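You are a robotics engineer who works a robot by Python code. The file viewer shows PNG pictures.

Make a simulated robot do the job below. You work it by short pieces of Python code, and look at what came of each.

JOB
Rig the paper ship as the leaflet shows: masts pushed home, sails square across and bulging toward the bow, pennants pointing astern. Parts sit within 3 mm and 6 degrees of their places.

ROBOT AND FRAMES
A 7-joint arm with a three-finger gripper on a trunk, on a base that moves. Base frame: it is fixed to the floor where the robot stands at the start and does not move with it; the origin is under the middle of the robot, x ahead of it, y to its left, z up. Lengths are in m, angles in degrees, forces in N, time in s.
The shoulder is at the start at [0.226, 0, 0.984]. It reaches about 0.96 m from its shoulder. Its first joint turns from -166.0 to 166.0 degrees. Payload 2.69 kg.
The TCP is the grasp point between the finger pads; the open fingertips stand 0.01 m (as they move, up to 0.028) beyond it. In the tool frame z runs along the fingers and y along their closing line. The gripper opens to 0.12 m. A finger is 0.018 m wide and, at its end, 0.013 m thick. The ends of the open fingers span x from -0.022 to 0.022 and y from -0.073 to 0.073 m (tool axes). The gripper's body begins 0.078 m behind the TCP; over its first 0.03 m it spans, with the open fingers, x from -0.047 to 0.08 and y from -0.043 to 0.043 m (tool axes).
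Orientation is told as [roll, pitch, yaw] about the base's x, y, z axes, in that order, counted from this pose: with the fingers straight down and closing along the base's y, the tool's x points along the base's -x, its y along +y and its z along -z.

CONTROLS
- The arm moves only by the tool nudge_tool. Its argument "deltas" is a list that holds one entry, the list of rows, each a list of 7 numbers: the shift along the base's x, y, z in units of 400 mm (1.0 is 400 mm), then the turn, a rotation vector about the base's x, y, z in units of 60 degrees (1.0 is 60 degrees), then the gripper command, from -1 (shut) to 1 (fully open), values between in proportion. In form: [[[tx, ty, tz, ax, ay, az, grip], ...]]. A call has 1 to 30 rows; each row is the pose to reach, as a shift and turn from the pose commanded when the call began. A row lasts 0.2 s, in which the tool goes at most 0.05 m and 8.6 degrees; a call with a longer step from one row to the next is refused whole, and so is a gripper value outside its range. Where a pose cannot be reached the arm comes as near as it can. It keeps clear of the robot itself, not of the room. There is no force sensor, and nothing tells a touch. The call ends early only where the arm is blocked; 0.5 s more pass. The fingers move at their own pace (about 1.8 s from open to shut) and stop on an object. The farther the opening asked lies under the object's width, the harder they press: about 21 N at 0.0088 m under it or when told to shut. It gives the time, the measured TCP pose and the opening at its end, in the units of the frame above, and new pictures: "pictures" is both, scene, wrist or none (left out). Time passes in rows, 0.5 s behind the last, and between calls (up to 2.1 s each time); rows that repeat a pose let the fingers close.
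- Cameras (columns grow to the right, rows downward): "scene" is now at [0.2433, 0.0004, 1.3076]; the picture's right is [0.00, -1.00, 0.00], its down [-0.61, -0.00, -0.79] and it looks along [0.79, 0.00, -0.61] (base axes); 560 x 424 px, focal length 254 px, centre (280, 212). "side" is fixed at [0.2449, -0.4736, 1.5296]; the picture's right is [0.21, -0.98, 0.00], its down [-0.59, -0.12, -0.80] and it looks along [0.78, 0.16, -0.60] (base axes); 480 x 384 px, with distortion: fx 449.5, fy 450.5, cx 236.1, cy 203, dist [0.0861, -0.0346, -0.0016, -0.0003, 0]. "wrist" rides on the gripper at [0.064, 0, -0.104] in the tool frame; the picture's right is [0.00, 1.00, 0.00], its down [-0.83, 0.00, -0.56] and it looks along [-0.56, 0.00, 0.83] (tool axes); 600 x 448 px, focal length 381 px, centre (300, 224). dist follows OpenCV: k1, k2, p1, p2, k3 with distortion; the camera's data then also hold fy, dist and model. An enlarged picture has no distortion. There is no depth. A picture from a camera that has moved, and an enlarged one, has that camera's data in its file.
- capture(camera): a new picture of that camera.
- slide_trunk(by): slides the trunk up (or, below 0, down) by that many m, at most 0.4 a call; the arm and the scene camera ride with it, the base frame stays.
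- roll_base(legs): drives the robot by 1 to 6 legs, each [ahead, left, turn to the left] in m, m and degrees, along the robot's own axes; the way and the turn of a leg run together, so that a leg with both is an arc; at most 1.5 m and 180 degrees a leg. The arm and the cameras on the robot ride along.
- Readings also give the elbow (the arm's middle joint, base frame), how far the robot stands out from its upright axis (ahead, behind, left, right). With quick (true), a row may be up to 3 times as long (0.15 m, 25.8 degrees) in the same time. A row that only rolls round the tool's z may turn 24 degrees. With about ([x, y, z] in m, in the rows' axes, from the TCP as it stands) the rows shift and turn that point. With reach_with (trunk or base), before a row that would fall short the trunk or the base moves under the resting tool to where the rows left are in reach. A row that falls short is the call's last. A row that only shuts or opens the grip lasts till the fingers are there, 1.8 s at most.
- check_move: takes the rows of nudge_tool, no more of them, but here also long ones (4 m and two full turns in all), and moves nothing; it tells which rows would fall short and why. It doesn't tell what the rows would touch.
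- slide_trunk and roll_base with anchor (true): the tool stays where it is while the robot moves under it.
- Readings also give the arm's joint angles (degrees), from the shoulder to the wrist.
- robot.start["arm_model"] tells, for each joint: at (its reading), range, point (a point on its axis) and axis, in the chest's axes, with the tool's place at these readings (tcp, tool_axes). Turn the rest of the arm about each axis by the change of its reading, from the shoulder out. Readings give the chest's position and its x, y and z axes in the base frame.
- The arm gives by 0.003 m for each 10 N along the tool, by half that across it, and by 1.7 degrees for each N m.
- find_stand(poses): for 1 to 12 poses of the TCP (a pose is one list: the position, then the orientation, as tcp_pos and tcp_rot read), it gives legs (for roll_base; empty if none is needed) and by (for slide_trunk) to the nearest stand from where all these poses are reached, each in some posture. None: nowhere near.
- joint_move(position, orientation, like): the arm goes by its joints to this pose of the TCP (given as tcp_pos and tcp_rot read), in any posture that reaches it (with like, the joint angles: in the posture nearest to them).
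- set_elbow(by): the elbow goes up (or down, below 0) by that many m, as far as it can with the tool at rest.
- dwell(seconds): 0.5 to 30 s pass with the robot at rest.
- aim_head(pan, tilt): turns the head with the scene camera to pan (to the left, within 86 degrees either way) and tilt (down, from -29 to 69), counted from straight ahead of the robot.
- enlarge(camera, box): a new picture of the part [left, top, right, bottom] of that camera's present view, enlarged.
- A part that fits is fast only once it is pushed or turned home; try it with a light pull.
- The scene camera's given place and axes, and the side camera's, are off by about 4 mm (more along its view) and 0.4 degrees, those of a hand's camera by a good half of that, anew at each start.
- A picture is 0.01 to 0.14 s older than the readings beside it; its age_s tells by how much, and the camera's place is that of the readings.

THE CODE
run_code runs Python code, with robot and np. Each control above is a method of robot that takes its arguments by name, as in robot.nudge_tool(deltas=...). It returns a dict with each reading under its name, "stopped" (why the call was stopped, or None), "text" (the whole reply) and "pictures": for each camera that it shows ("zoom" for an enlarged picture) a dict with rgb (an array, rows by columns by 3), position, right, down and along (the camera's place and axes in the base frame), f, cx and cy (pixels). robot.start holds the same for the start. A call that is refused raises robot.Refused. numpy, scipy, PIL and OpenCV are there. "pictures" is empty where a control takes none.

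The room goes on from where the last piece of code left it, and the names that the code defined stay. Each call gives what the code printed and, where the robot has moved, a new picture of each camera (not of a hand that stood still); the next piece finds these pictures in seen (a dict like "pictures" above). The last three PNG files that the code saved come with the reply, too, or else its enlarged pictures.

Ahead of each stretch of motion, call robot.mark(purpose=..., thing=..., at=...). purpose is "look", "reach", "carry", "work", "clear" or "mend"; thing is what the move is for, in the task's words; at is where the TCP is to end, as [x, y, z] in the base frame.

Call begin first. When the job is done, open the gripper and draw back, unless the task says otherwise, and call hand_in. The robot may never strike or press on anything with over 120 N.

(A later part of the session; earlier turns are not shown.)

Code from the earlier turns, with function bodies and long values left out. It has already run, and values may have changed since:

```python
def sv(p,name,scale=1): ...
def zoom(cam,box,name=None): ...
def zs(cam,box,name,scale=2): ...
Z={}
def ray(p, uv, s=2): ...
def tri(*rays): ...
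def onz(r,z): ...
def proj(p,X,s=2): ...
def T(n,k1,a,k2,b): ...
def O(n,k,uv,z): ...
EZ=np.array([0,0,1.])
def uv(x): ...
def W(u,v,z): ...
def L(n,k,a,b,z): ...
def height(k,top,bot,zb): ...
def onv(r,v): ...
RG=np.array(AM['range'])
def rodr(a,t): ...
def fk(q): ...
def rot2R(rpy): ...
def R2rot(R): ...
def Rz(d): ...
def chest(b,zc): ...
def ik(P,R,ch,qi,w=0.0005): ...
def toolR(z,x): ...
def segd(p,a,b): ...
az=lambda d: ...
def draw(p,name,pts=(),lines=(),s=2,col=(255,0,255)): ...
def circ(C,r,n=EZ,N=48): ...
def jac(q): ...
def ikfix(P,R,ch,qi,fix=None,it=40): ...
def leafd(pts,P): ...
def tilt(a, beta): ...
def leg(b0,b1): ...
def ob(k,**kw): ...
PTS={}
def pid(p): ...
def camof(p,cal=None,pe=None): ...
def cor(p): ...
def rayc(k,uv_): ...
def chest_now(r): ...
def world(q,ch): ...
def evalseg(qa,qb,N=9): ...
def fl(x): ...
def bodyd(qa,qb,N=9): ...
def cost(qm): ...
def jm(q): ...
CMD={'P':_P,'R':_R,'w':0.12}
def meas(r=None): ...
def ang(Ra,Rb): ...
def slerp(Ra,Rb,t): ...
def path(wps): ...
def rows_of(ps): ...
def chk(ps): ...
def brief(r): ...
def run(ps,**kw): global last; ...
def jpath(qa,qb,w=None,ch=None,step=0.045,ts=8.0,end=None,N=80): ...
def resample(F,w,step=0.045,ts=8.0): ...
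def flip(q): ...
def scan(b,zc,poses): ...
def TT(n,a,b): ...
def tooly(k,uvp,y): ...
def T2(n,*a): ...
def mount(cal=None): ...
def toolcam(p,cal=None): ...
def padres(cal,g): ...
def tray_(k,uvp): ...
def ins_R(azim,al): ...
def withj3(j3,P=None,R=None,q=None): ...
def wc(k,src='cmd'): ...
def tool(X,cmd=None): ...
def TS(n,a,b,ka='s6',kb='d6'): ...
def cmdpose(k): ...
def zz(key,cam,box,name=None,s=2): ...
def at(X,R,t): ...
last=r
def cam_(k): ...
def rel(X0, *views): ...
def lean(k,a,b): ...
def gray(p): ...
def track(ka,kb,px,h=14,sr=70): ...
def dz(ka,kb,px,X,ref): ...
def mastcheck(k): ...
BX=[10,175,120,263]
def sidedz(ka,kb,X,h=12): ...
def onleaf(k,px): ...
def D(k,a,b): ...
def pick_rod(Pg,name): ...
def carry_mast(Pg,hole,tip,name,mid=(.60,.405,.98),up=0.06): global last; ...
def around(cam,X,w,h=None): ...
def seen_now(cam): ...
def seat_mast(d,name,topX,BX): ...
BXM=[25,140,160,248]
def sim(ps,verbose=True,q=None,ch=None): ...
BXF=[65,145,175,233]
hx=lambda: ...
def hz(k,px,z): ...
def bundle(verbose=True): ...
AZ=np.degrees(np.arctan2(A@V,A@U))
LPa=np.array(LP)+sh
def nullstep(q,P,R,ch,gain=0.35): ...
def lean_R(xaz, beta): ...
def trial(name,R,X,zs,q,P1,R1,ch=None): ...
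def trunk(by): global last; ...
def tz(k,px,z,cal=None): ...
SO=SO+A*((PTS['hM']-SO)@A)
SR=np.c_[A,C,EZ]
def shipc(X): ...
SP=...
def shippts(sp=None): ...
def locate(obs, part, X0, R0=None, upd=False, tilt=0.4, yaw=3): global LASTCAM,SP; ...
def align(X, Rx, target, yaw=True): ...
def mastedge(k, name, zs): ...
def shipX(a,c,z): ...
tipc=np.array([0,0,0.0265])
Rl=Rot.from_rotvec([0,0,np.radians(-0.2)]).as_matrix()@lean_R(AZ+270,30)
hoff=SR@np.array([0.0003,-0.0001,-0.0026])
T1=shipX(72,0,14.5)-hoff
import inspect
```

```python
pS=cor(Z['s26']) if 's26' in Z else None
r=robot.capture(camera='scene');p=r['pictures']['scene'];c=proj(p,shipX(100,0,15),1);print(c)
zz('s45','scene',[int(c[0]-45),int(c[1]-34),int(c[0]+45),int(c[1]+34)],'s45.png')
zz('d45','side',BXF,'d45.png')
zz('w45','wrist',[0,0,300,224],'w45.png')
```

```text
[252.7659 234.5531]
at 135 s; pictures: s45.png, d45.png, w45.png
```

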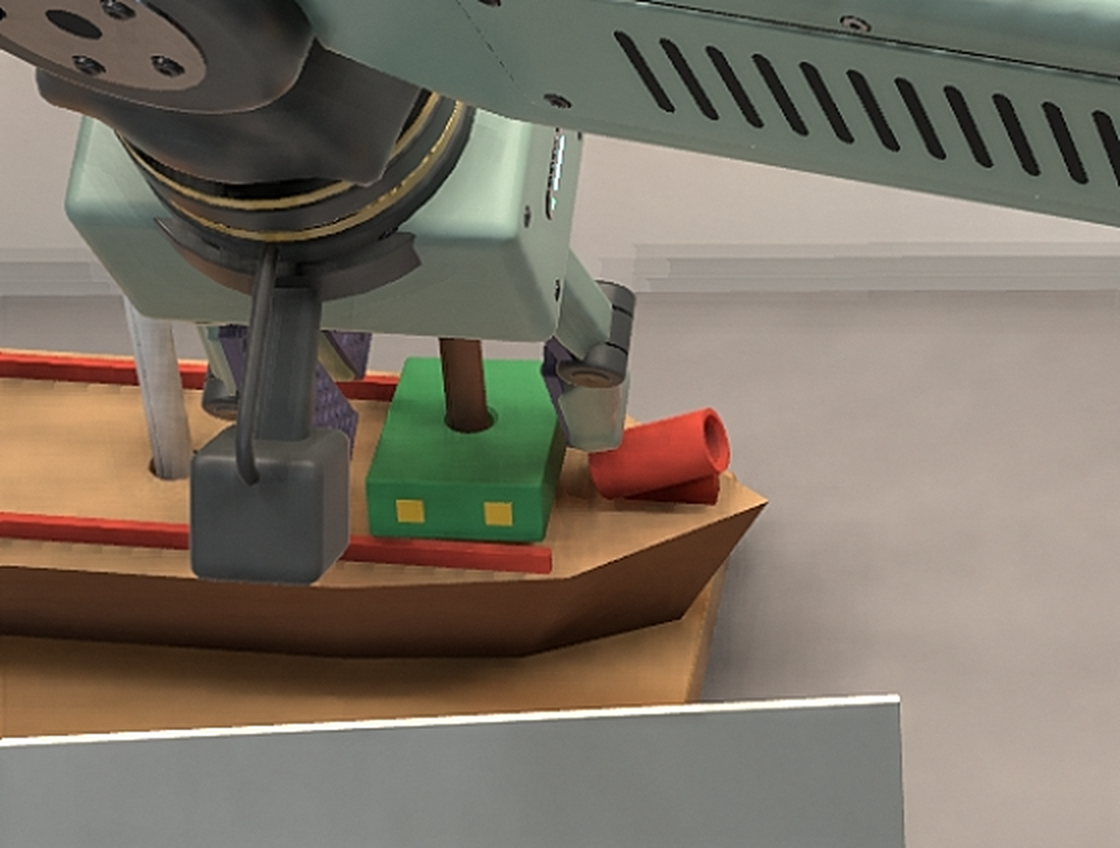

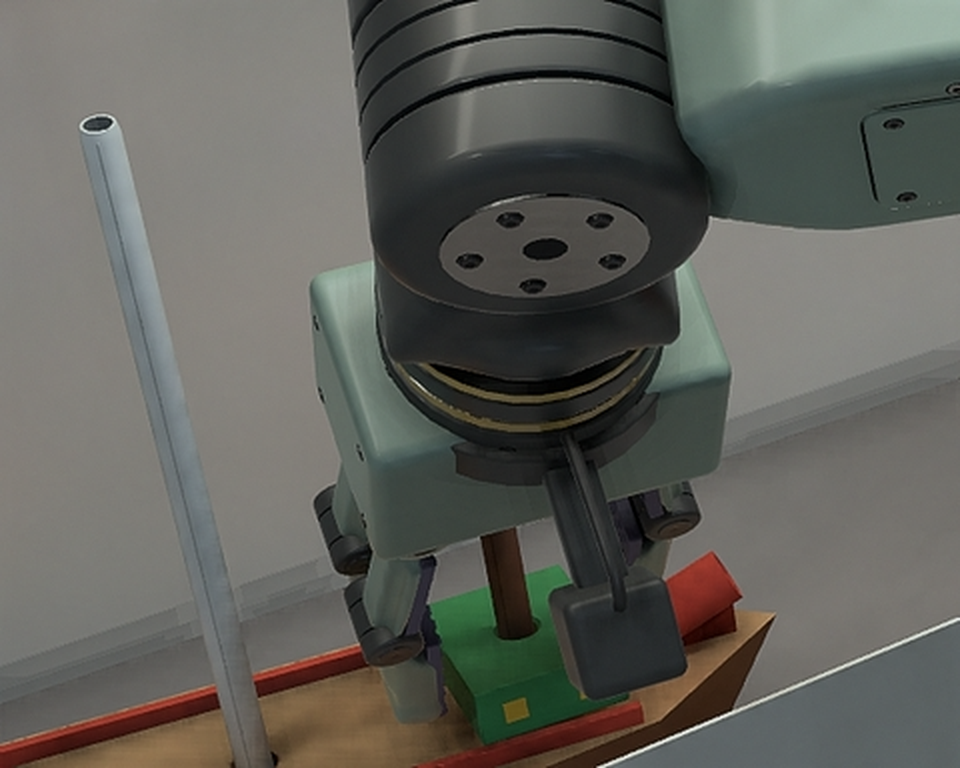

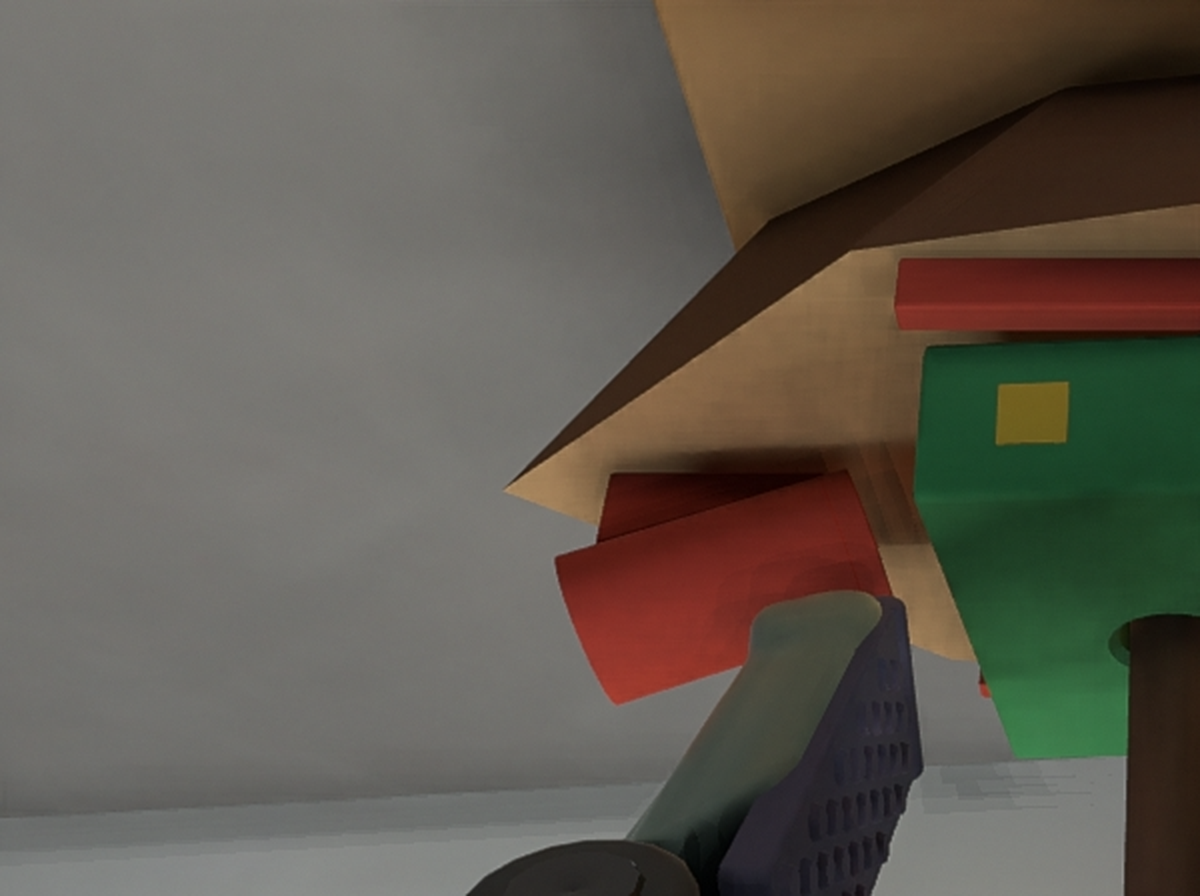

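```python
def onmid(k,px,refname,refpx,c=0):
    cm=cam_(k);off=proj(cm,shippts()[refname])-np.array(refpx,float)
    o,d=ray(cm,np.array(px,float)+off)
    n=SR[:,1];t=((SO+n*c/1000-o)@n)/(d@n);return np.round(shipc(o+t*d)*1000,1)
print('off',proj(cam_('s45'),shippts()['bow'])-[767,503],proj(cam_('w45'),shippts()['bow'])-[505,489],proj(cam_('d45'),shippts()['bow'])-[775,613])
for px in [(716,441),(709,408),(722,473),(589,455),(602,497)]:print('s',px,onmid('s45',px,'bow',(767,503)))
for px in [(556,560),(617,703),(586,631),(847,470),(891,597)]:print('w',px,onmid('w45',px,'bow',(505,489)))
for px in [(712,552),(743,595),(727,573)]:print('d',px,onmid('d45',px,'bow',(775,613)))
```

```text
off [-1.1295 -1.9418] [ -0.9255 -37.2672] [0.4746 1.3267]
s (716, 441) [130.3  -0.   18.1]
s (709, 408) [129.   -0.   27.9]
s (722, 473) [131.3  -0.    8.4]
s (589, 455) [100.2   0.   11.3]
s (602, 497) [102.5  -0.   -1.5]
w (556, 560) [134.6   0.    9.3]
w (617, 703) [125.5  -0.   26.7]
w (586, 631) [130.   -0.   18.1]
w (847, 470) [106.6   0.   -2.5]
w (891, 597) [100.5   0.   14.1]
d (712, 552) [126.8   0.   26. ]
d (743, 595) [133.5   0.    9. ]
d (727, 573) [130.    0.   17.8]
at 135 s; pictures: none, as the robot has not moved
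```

```python
def fingers(P,R,w,zt=0.0265):
    Ls=[]
    for sy,x0,x1 in [(-1,-9,9),(1,4,22),(1,-22,-4)]:
        for y in (w/2,w/2+0.0135):
            Ls.append([P+R@np.array([x/1000,sy*y,z]) for x,z in [(x0,-0.019),(x0,zt),(x1,zt),(x1,-0.019)]])
    return Ls
Ptrue=CMD['P']+hoff
draw(cam_('s45'),'a.png',lines=fingers(Ptrue,CMD['R'],0.049))
draw(cam_('d45'),'b.png',lines=fingers(Ptrue,CMD['R'],0.049))
q_=dict(cam_('w44'));q_['position']=q_['position']+hoff
rails=[[shipX(a_,c_,z_) for a_ in (0,95)] for c_ in (-26.3,-31,26.3) for z_ in (0,5.5)]
draw(q_,'c.png',pts=[shippts()['bow'],shipX(130.1,0,18)],lines=fingers(Ptrue,CMD['R'],0.049)+rails+[[shipX(72,0,z_) for z_ in (17,100)]])
print(last['width'])
```

```text
0.0489
at 135 s; pictures: a.png, b.png, c.png
```

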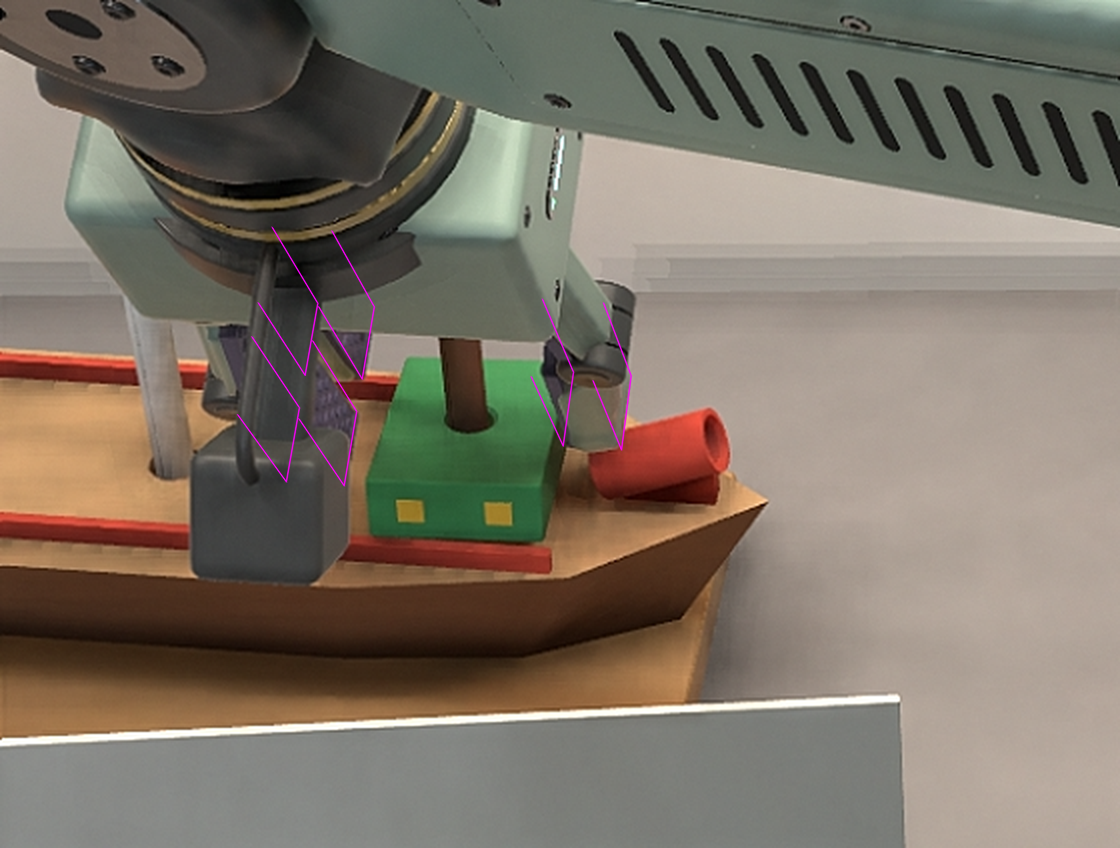

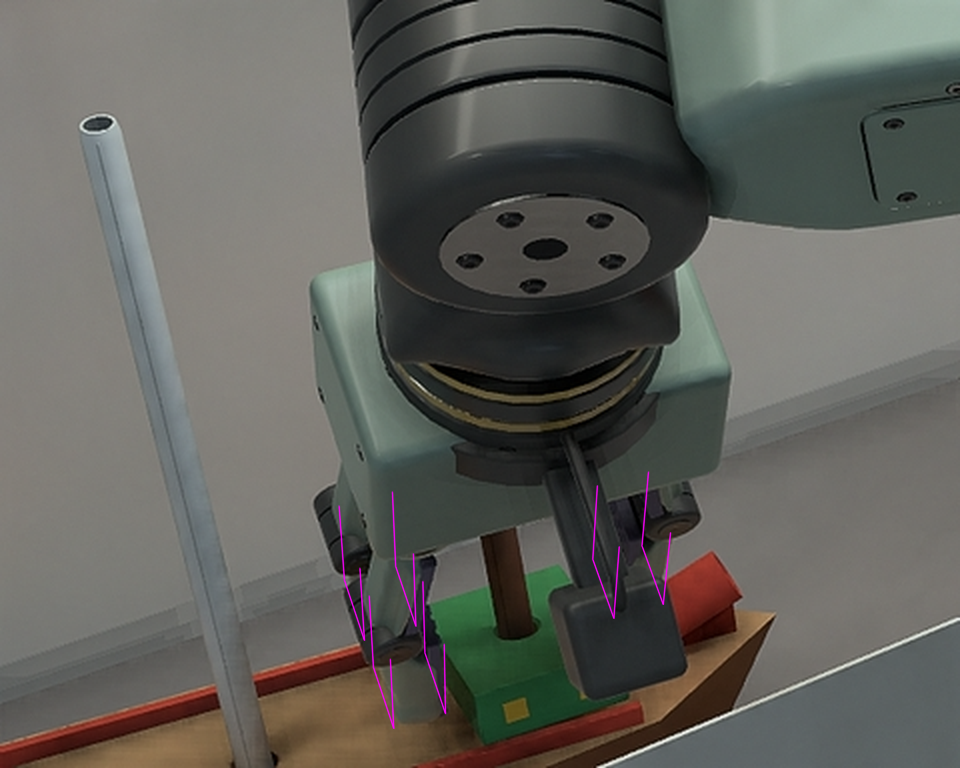

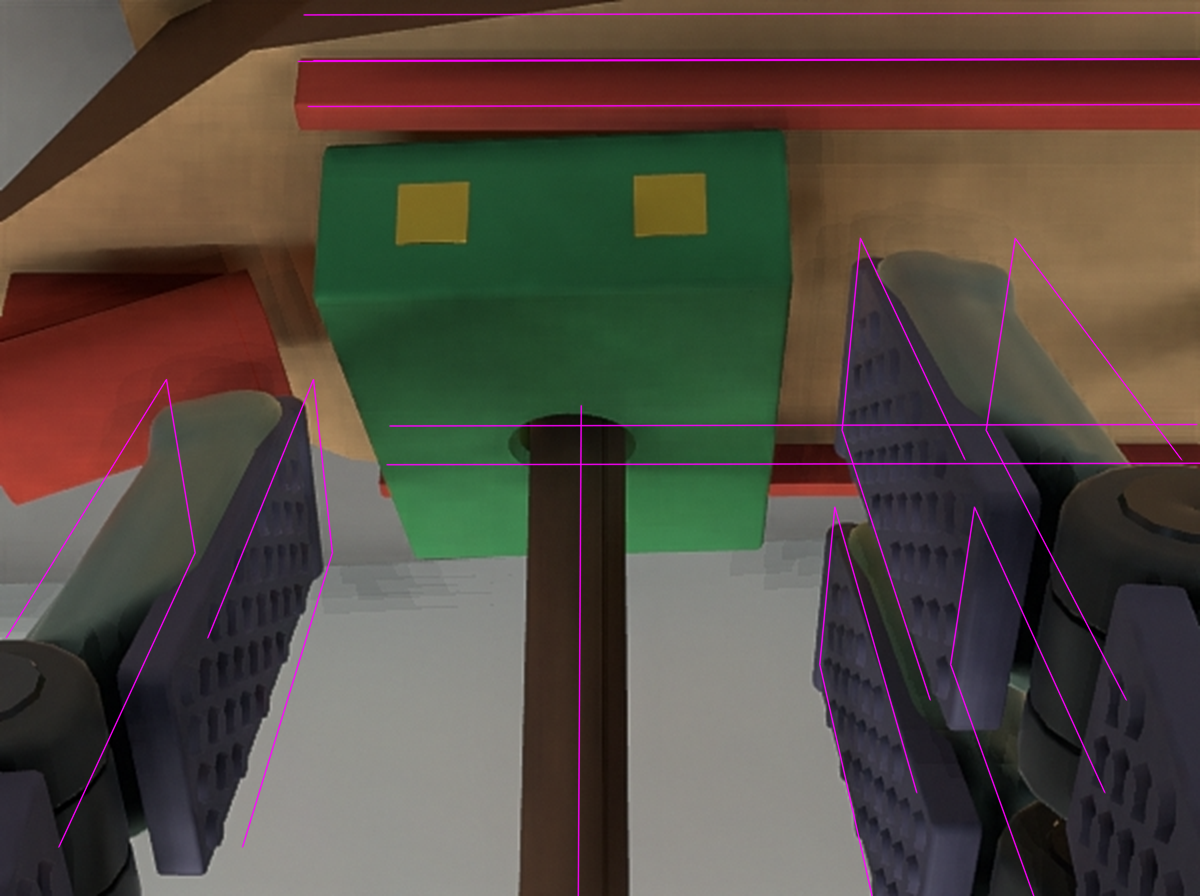

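```python
Pq=at(shipX(72,-5.5,18.5)-hoff,Rl,tipc)
robot.mark(purpose='mend',thing='green cabin',at=fl(Pq))
ps=path([(Pq,Rl,0.044,0.004),(None,None,None),(None,None,0.0398),(None,None,None),(None,None,None)])
sim(ps);run(ps)
zz('w46','wrist',[0,0,600,448],'w46.png')
zz('s46','scene',[207,200,297,268],'s46.png')
```

```text
sim: n 7 q [ 42. 104. -89. 111.  74. -79.  79.] elbow [0.7007 0.17   1.1234] min elbow z 1.123 leaf 0.087 err 0.0000 wrist top 1.112 margin 20
t 136.6 tcp [0.3864 0.4453 0.9045] dev mm(u,v,z) [-1.7 -0.4 -0. ] rot dev 0.14 w 0.0401 q [41.5, 104.1, -88.4, 111.3, 74.1, -79.6, 79.4] elbow [0.7008 0.1713 1.1215] chest z 1.0346 stopped None
at 137 s; pictures: scene, wrist, side, w46.png, s46.png
```

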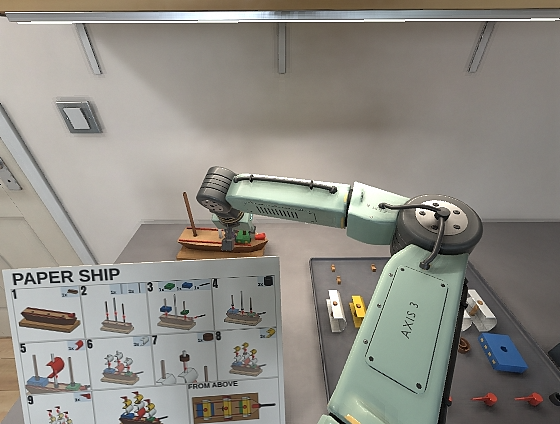

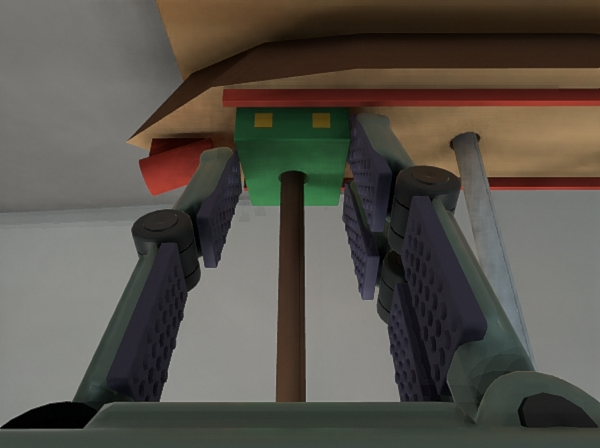

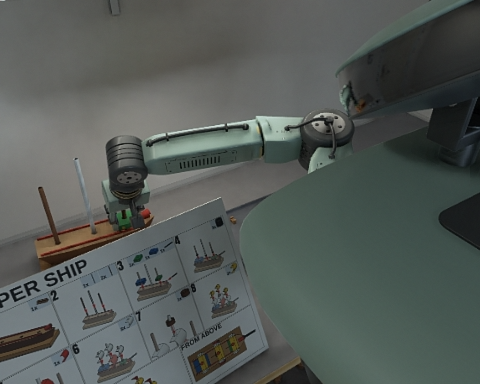

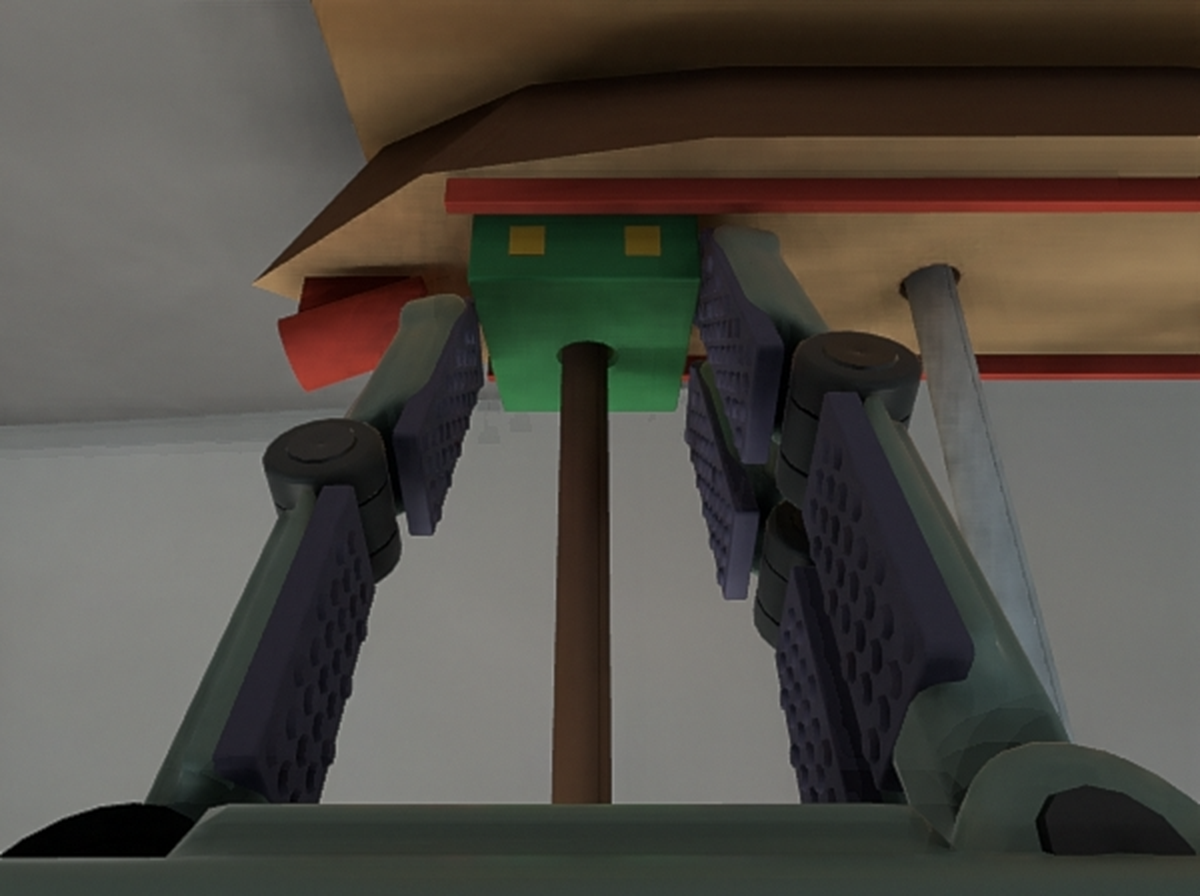

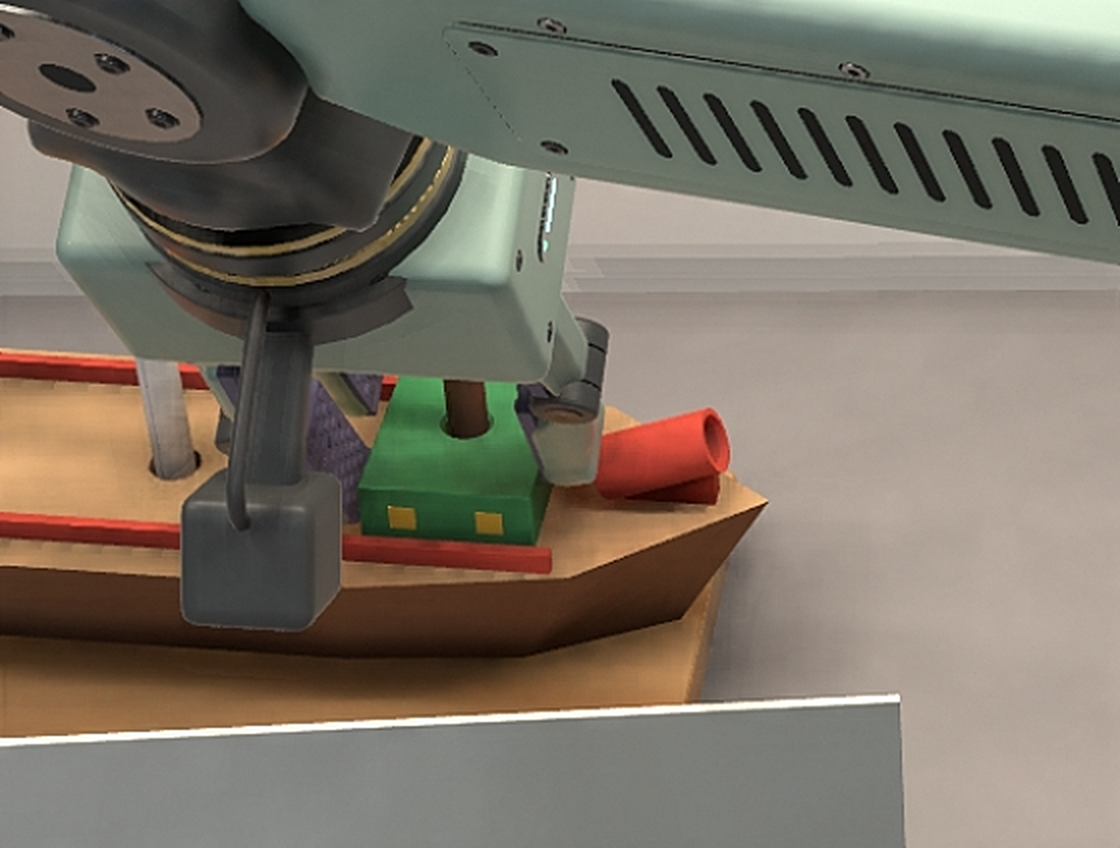

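```python
def boxl(a0,a1,c0,c1,z0,z1):
    top=[shipX(a,c,z1) for a,c in [(a0,c0),(a1,c0),(a1,c1),(a0,c1),(a0,c0)]]
    return [top]+[[shipX(a,c,z0),shipX(a,c,z1)] for a,c in [(a0,c0),(a1,c0)]]
draw(cam_('s46'),'a.png',lines=boxl(72-19.75,72+19.75,-25.6,25.6,0,14.5),pts=[shippts()['bow'],shippts()['hM']])
print({k:uv(v) for k,v in PTS.items()})
print(SP*1000)
```

```text
{'be1': array([0.6004, 0.0534, 0.8184]), 'be2': array([0.6373, 0.0518, 0.8191]), 'bl1': array([0.9246, 0.1967, 0.8296]), 'bl2': array([0.9187, 0.1359, 0.8274]), 'bl3': array([0.968 , 0.128 , 0.8299]), 'bl4': array([0.9759, 0.1912, 0.8294]), 'blue': array([0.946 , 0.1626, 0.8299]), 'bow': array([0.4594, 0.4568, 0.861 ]), 'g1': array([0.6246, 0.1129, 0.8205]), 'g2': array([0.659 , 0.0751, 0.821 ]), 'g3': array([0.688 , 0.1015, 0.8213]), 'g4': array([0.6534, 0.1394, 0.8209]), 'green': array([0.6562, 0.1074, 0.8212]), 'hA': array([0.2409, 0.479 , 0.8605]), 'hF': array([0.3902, 0.4641, 0.8607]), 'hM': array([0.3187, 0.4717, 0.8603]), 'nest': array([0.8754, 0.18  , 0.8197]), 'pe1': array([0.7878, 0.0803, 0.8278]), 'pg1': array([0.6177, 0.2551, 0.8529]), 'pg2': array([0.6724, 0.2549, 0.8433]), 'pg3': array([0.7272, 0.255 , 0.8435]), 'pg4': array([0.7823, 0.2552, 0.8635]), 'pg5': array([0.8371, 0.2553, 0.8436]), 'pg6': array([0.8921, 0.2552, 0.8539]), 'pg7': array([0.9473, 0.2556, 0.8538]), 's1a': array([0.6086, 0.2908, 0.8507]), 's1b': array([0.6089, 0.2186, 0.8507]), 's2a': array([0.6636, 0.2823, 0.8409]), 's2b': array([0.6637, 0.2274, 0.8408]), 's3a': array([0.7186, 0.2826, 0.8409]), 's3b': array([0.7185, 0.2272, 0.8411]), 's4a': array([0.7737, 0.2981, 0.8607]), 's4b': array([0.7739, 0.2118, 0.8612]), 's4c': array([0.7739, 0.2054, 0.8057]), 's5a': array([0.8284, 0.2827, 0.841 ]), 's5b': array([0.8284, 0.2274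, 0.8412]), 's6a': array([0.8827, 0.2908, 0.8519]), 's6b': array([0.8825, 0.2182, 0.8524]), 's7a': array([0.9376, 0.2911, 0.8517]), 's7b': array([0.9376, 0.2186, 0.852 ]), 'stL': array([0.2003, 0.5131, 0.8607]), 'stR': array([0.1944, 0.4529, 0.8601]), 'b1L': array([0.6126, 0.392 , 0.8191]), 'b2L': array([0.8226, 0.3945, 0.8178]), 'kL': array([0.8925, 0.3543, 0.8179]), 's1c': array([0.6086, 0.2123, 0.8072]), 'wL': array([0.6126, 0.3505, 0.8189]), 'lc': array([0.4921, 0.1937, 1.0634]), 'tA': array([0.2408, 0.4794, 1.0081]), 'tM': array([0.3179, 0.4729, 1.054 ])}
[ -77.945    71.9964  141.5821 -121.7574  -30.9193  147.9452  194.2133]
at 137 s; pictures: a.png
```

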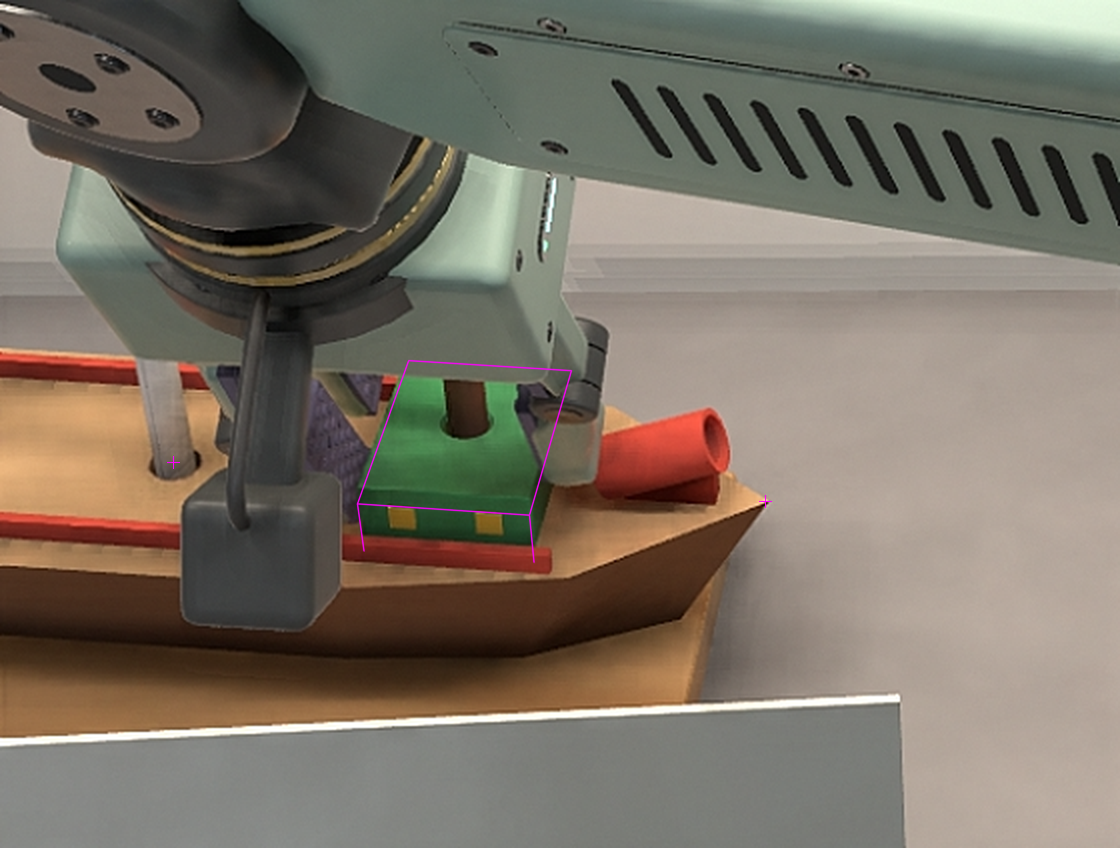

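```python
robot.mark(purpose='clear',thing='green cabin',at=fl(CMD['P']))
run(path([(None,None,0.046)]))
zz('w47','wrist',[150,40,450,264],'w47.png')
zz('s47','scene',[207,200,297,268],None)
draw(cam_('s47'),'a.png',lines=boxl(72-19.75,72+19.75,-25.6,25.6,0,14.5),pts=[shippts()['bow'],shippts()['hM']])
```

```text
t 137.5 tcp [0.3864 0.4453 0.9046] dev mm(u,v,z) [-1.7 -0.4  0.1] rot dev 0.14 w 0.0461 q [41.5, 104.1, -88.4, 111.3, 74.1, -79.6, 79.4] elbow [0.7008 0.1713 1.1215] chest z 1.0346 stopped None
at 138 s; pictures: scene, wrist, side, w47.png, a.png
```

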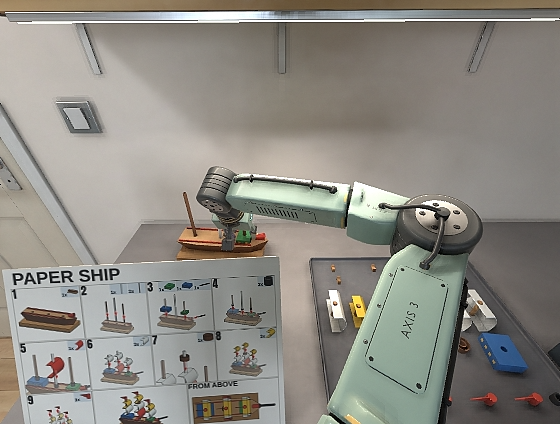

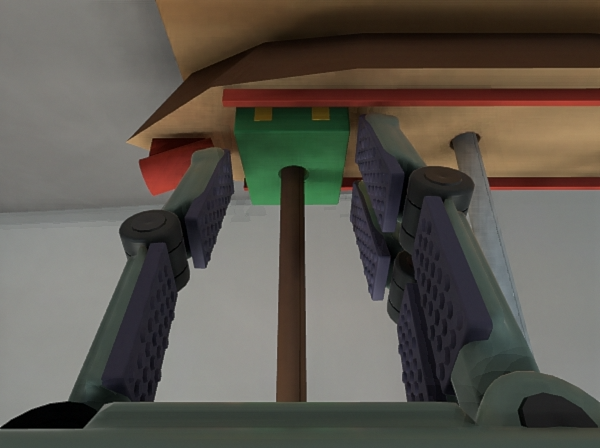

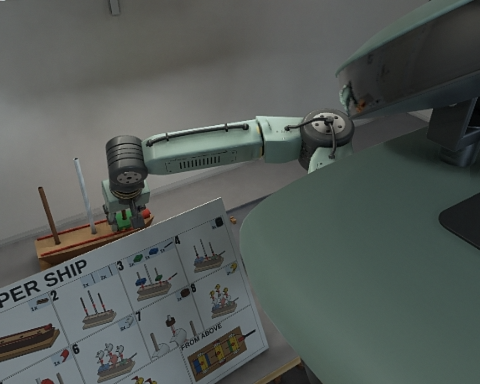

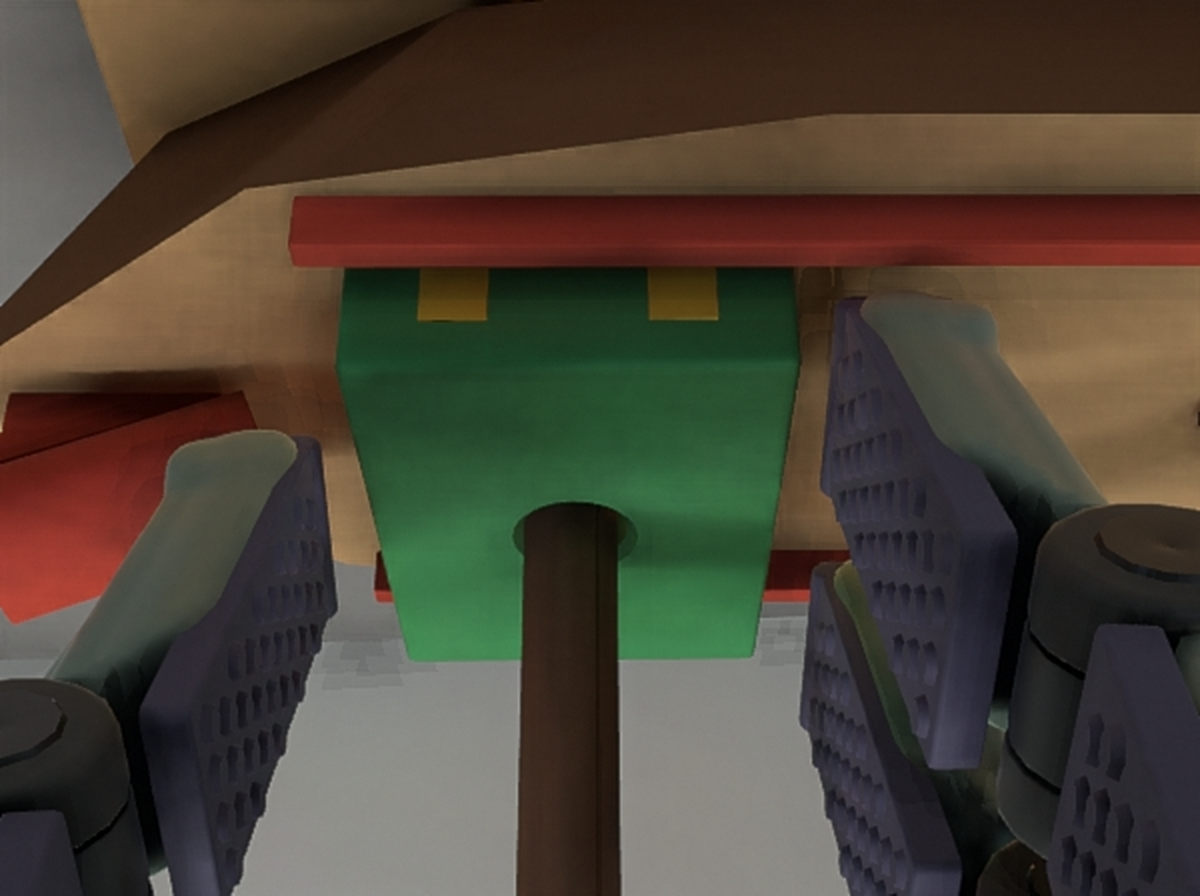

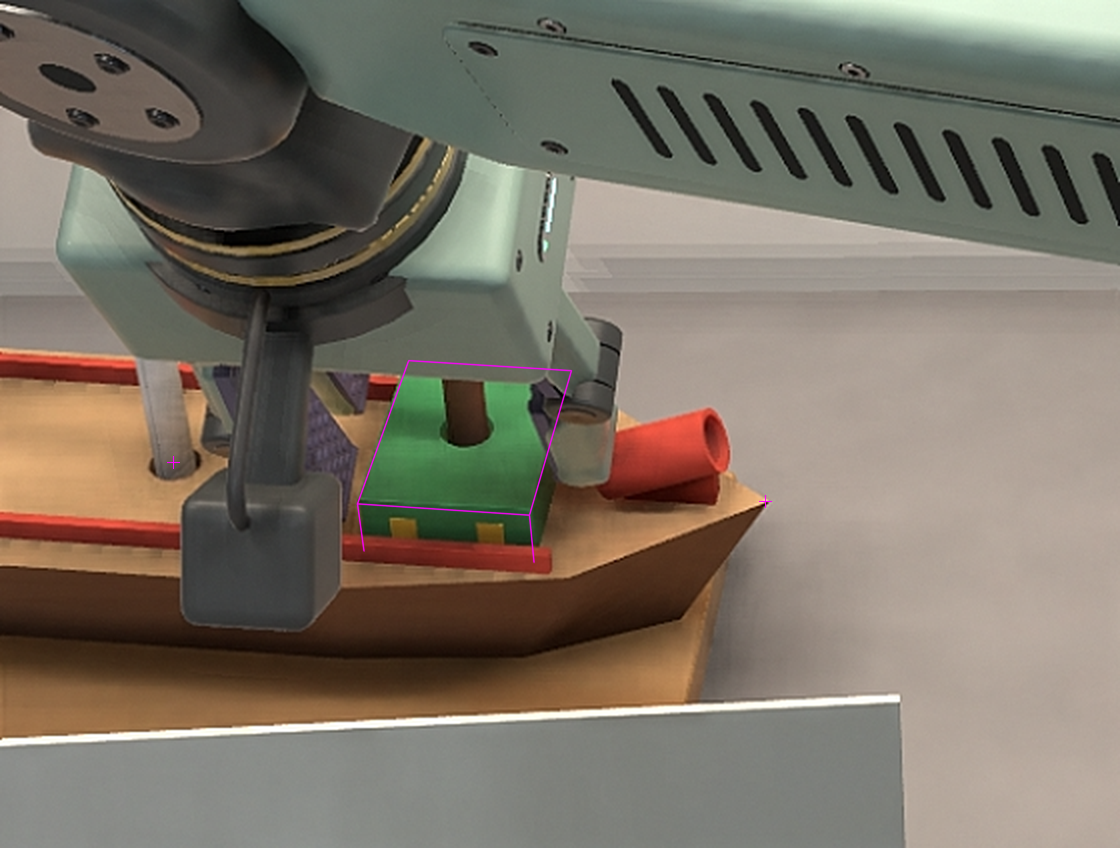

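```python
Rb=lean_R(-6.8,30);tipb=np.array([0,0,0.0245])
Bc=W(0.946,0.1626,0.806)
Pb=at(Bc+0.0145*EZ+0.003*az(-6.8),Rb,tipb)
P1=CMD['P']-0.05*Rl[:,2]
F=[(CMD['P'],CMD['R']),(P1,Rl),(W(0.47,0.37,0.985),slerp(Rl,Rb,0.12)),(W(0.80,0.22,0.98),slerp(Rl,Rb,0.8)),(Pb-0.06*Rb[:,2],Rb)]
ps=path([(CMD['P']-0.02*Rl[:,2],Rl,0.046,0.02)])+resample([(CMD['P']-0.02*Rl[:,2],Rl)]+F[1:],0.046)
ps=[(P,R,0.046 if i<4 else 0.076) for i,(P,R,w) in enumerate(ps)]
qb=sim(ps);chk(ps)
qb2=sim([(Pb,Rb,0.07)],q=qb)
Ra=lean_R(AZ+270,30)
Ptop=at(shipX(-77.9,-3,148+14.5+10),Ra,tipb);Pbot=at(shipX(-77.9,-3,14.5),Ra,tipb)
F2=[(Pb,Rb),(Pb+0.1*EZ,Rb),(W(0.75,0.30,1.06),slerp(Rb,Ra,0.5)),(W(0.45,0.38,1.10),Ra),(W(0.26,0.40,1.09),Ra),(Ptop,Ra)]
qa=sim(resample(F2,0.06),q=qb2)
qa2=sim(resample([(Ptop,Ra),(Pbot,Ra)],0.06,0.02),q=qa)
print(uv(Ptop),uv(Pbot))
```

```text
sim: n 17 q [  95.   90.  -79.   57.  112. -114. -114.] elbow [ 0.858  -0.1125  1.0424] min elbow z 1.005 leaf 0.091 err 0.0000 wrist top 1.126 margin 1
every row is in reach
sim: n 1 q [  99.   86.  -82.   67.  112. -107. -110.] elbow [ 0.8568 -0.1377  1.0144] min elbow z 1.014 leaf 0.253 err 0.0000 wrist top 0.000 margin 8
sim: n 22 q [ 16. 111. -79.  85.  81. -95.  75.] elbow [0.5535 0.2148 1.1721] min elbow z 1.042 leaf 0.105 err 0.0000 wrist top 1.279 margin 3
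sim: n 8 q [ 18. 100. -90.  95.  70. -86.  84.] elbow [0.5714 0.2334 1.0972] min elbow z 1.097 leaf 0.071 err 0.0000 wrist top 1.238 margin 14
[0.2396 0.464  1.0542] [0.2396 0.464  0.8962]
at 138 s; pictures: scene, wrist, side
```

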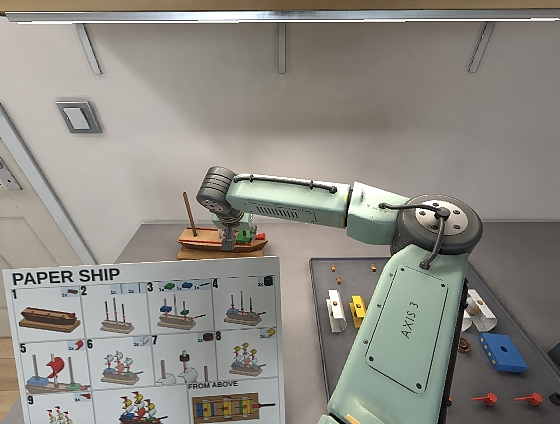

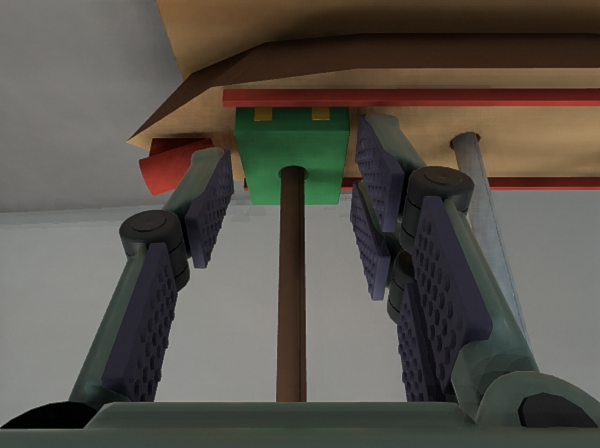

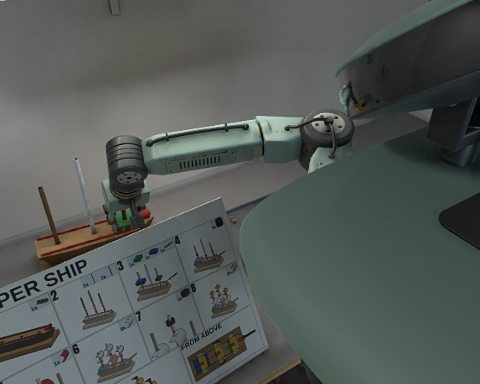

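```python
def boxpts(x0,x1,y0,y1,z0,z1,d=0.004):
    g=lambda a,b:np.linspace(a,b,max(2,int(np.ceil(abs(b-a)/d))+1))
    G=np.array(np.meshgrid(g(x0,x1),g(y0,y1),g(z0,z1),indexing='ij')).reshape(3,-1).T
    m=np.isclose(G[:,0],x0)|np.isclose(G[:,0],x1)|np.isclose(G[:,1],y0)|np.isclose(G[:,1],y1)|np.isclose(G[:,2],z0)|np.isclose(G[:,2],z1)
    return G[m]
BODY=np.vstack([boxpts(-.025,.025,-.043,.043,-.15,-.078),boxpts(-.047,-.025,-.02,.02,-.128,-.088),boxpts(.054,.083,-.014,.014,-.125,-.099),boxpts(.025,.06,-.008,.008,-.15,-.11),
   np.array([[0.046*np.cos(t),0.046*np.sin(t),z] for t in np.linspace(0,2*np.pi,40) for z in np.arange(-.27,-.145,.01)])])
def fingpts(w,zt=0.027):
    o=[]
    for sy,x0,x1 in [(-1,-.009,.009),(1,.004,.022),(1,-.022,-.004)]:
        a=boxpts(x0,x1,w/2,w/2+.0135,-.019,zt,0.003);b=boxpts(x0,x1,w/2+.002,w/2+.021,-.032,-.012,0.003)
        c=boxpts(x0,x1,0,.018,-.078,-.03,0.004);t=(-.03-c[:,2])/.048;c[:,1]+=(w/2+.002)*(1-t)+.022*t
        for e in (a,b,c):e[:,1]*=sy;o.append(e)
    return np.vstack(o)
def handpts(P,R,w): return P+np.vstack([BODY,fingpts(w)])@R.T
from scipy.spatial import cKDTree
LT=cKDTree(LPa)
def mastd(X):
    sp=shippts();o={}
    for n in 'AMF':
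        h,t=sp['h'+n],sp['t'+n];r=np.linalg.norm((X-h)[:,:2],axis=1)-0.0047;dz=np.maximum(0,X[:,2]-t[2]);o[n]=np.where(dz>0,np.hypot(np.maximum(r,0),dz),r).min()
    return o
def clear(ps):
    lf=9;m={n:9 for n in 'AMF'};lo=9;P,R,w=CMD['P'],CMD['R'],CMD['w']
    for i,(P2,R2_,w2) in enumerate(ps):
        for t in ((0.33,0.66,1) if i else (1,)):
            X=handpts(P+(P2-P)*t,slerp(R,R2_,t),w2);lf=min(lf,LT.query(X[::3])[0].min());d=mastd(X);m={n:min(m[n],d[n]) for n in m};lo=min(lo,X[:,2].min())
        P,R=P2,R2_
    print('hand: leaflet %.3f'%lf,'masts mm',{n:round(v*1000,1) for n,v in m.items()},'lowest z %.4f'%lo)
print(RG.T,len(LPa))
P1=CMD['P']-0.06*Rl[:,2]
Ppre=Pb-0.035*Rb[:,2]+0.01*EZ
F=[(CMD['P']-0.02*Rl[:,2],Rl),(P1,Rl),(W(0.50,0.39,0.975),slerp(Rl,Rb,0.15)),(W(0.84,0.22,0.94),slerp(Rl,Rb,0.85)),(Ppre+0.02*EZ,Rb),(Ppre,Rb)]
ps=path([(F[0][0],Rl,0.046,0.02)])+resample(F,0.046)
ps=[(P,R,0.046 if i<4 else 0.072) for i,(P,R,w) in enumerate(ps)]
qb=sim(ps);clear(ps);chk(ps)
```

```text
[[-164.  -66. -147.    2. -164. -115. -172.]
 [ 164.  124.  147.  147.  164.  115.  172.]] 36
sim: n 17 q [  97.   89.  -80.   61.  113. -112. -112.] elbow [ 0.858  -0.1236  1.0363] min elbow z 1.001 leaf 0.091 err 0.0000 wrist top 1.126 margin 3
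hand: leaflet 0.066 masts mm {'A': np.float64(102.0), 'M': np.float64(27.0), 'F': np.float64(15.3)} lowest z 0.8476
every row is in reach
at 138 s; pictures: scene, wrist, side
```

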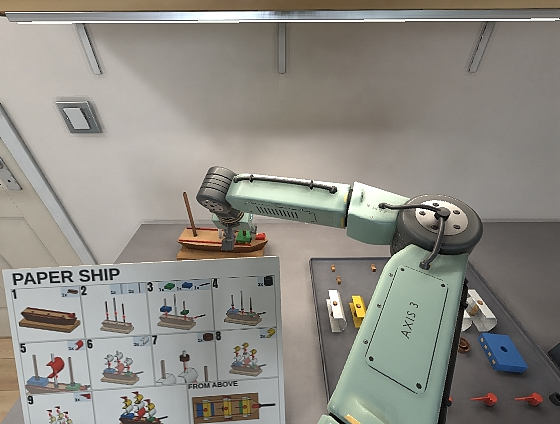

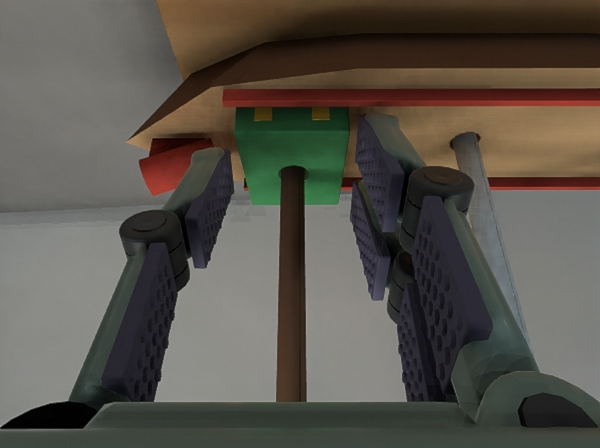

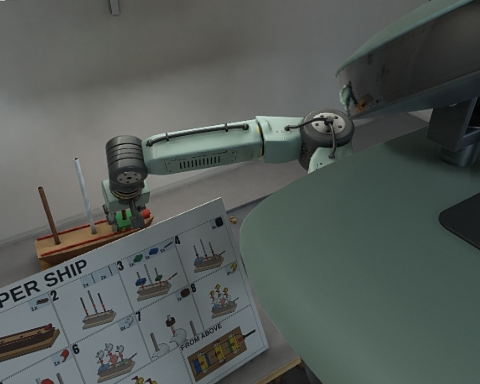

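```python
print(np.array([uv(x) for x in LPa])[::3])
robot.mark(purpose='clear',thing='green cabin',at=fl(P1))
robot.mark(purpose='reach',thing='blue cabin',at=fl(Pb))
run(ps)
zz('w48','wrist',[0,0,600,448],'w48.png')
zz('d48','side',BXF,'d48.png')
print('now',mastedge('d48','F',[0.035,0.075,0.11,0.12]));print('ref',mastedge('d28','F',[0.035,0.075,0.11,0.12]))
```

```text
[[0.0866 0.171  1.0632]
 [0.1474 0.1744 1.0633]
 [0.2083 0.1778 1.0633]
 [0.2691 0.1812 1.0633]
 [0.3299 0.1846 1.0634]
 [0.3907 0.188  1.0634]
 [0.4515 0.1914 1.0634]
 [0.4921 0.1937 1.0634]
 [0.494  0.1621 1.0084]
 [0.4959 0.1305 0.9533]
 [0.4978 0.0989 0.8983]
 [0.4997 0.0673 0.8433]]
t 142.1 tcp [0.9786 0.1584 0.8814] dev mm(u,v,z) [ 0.  -0.3 -0.6] rot dev 0.54 w 0.0722 q [97.9, 94.8, -88.8, 61.7, 121.2, -106.9, -113.8] elbow [ 0.857  -0.1293  1.0611] chest z 1.0317 stopped None
now [(np.float64(-0.03), np.float64(9.6)), (np.float64(-0.18), np.float64(9.5)), (np.float64(-0.25), np.float64(9.7)), (np.float64(-0.28), np.float64(9.6))]
ref [(np.float64(-0.2), np.float64(9.6)), (np.float64(-1.23), np.float64(7.5)), (np.float64(-1.0), np.float64(11.1)), (np.float64(-0.38), np.float64(9.6))]
at 142 s; pictures: scene, wrist, side, w48.png, d48.png
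```

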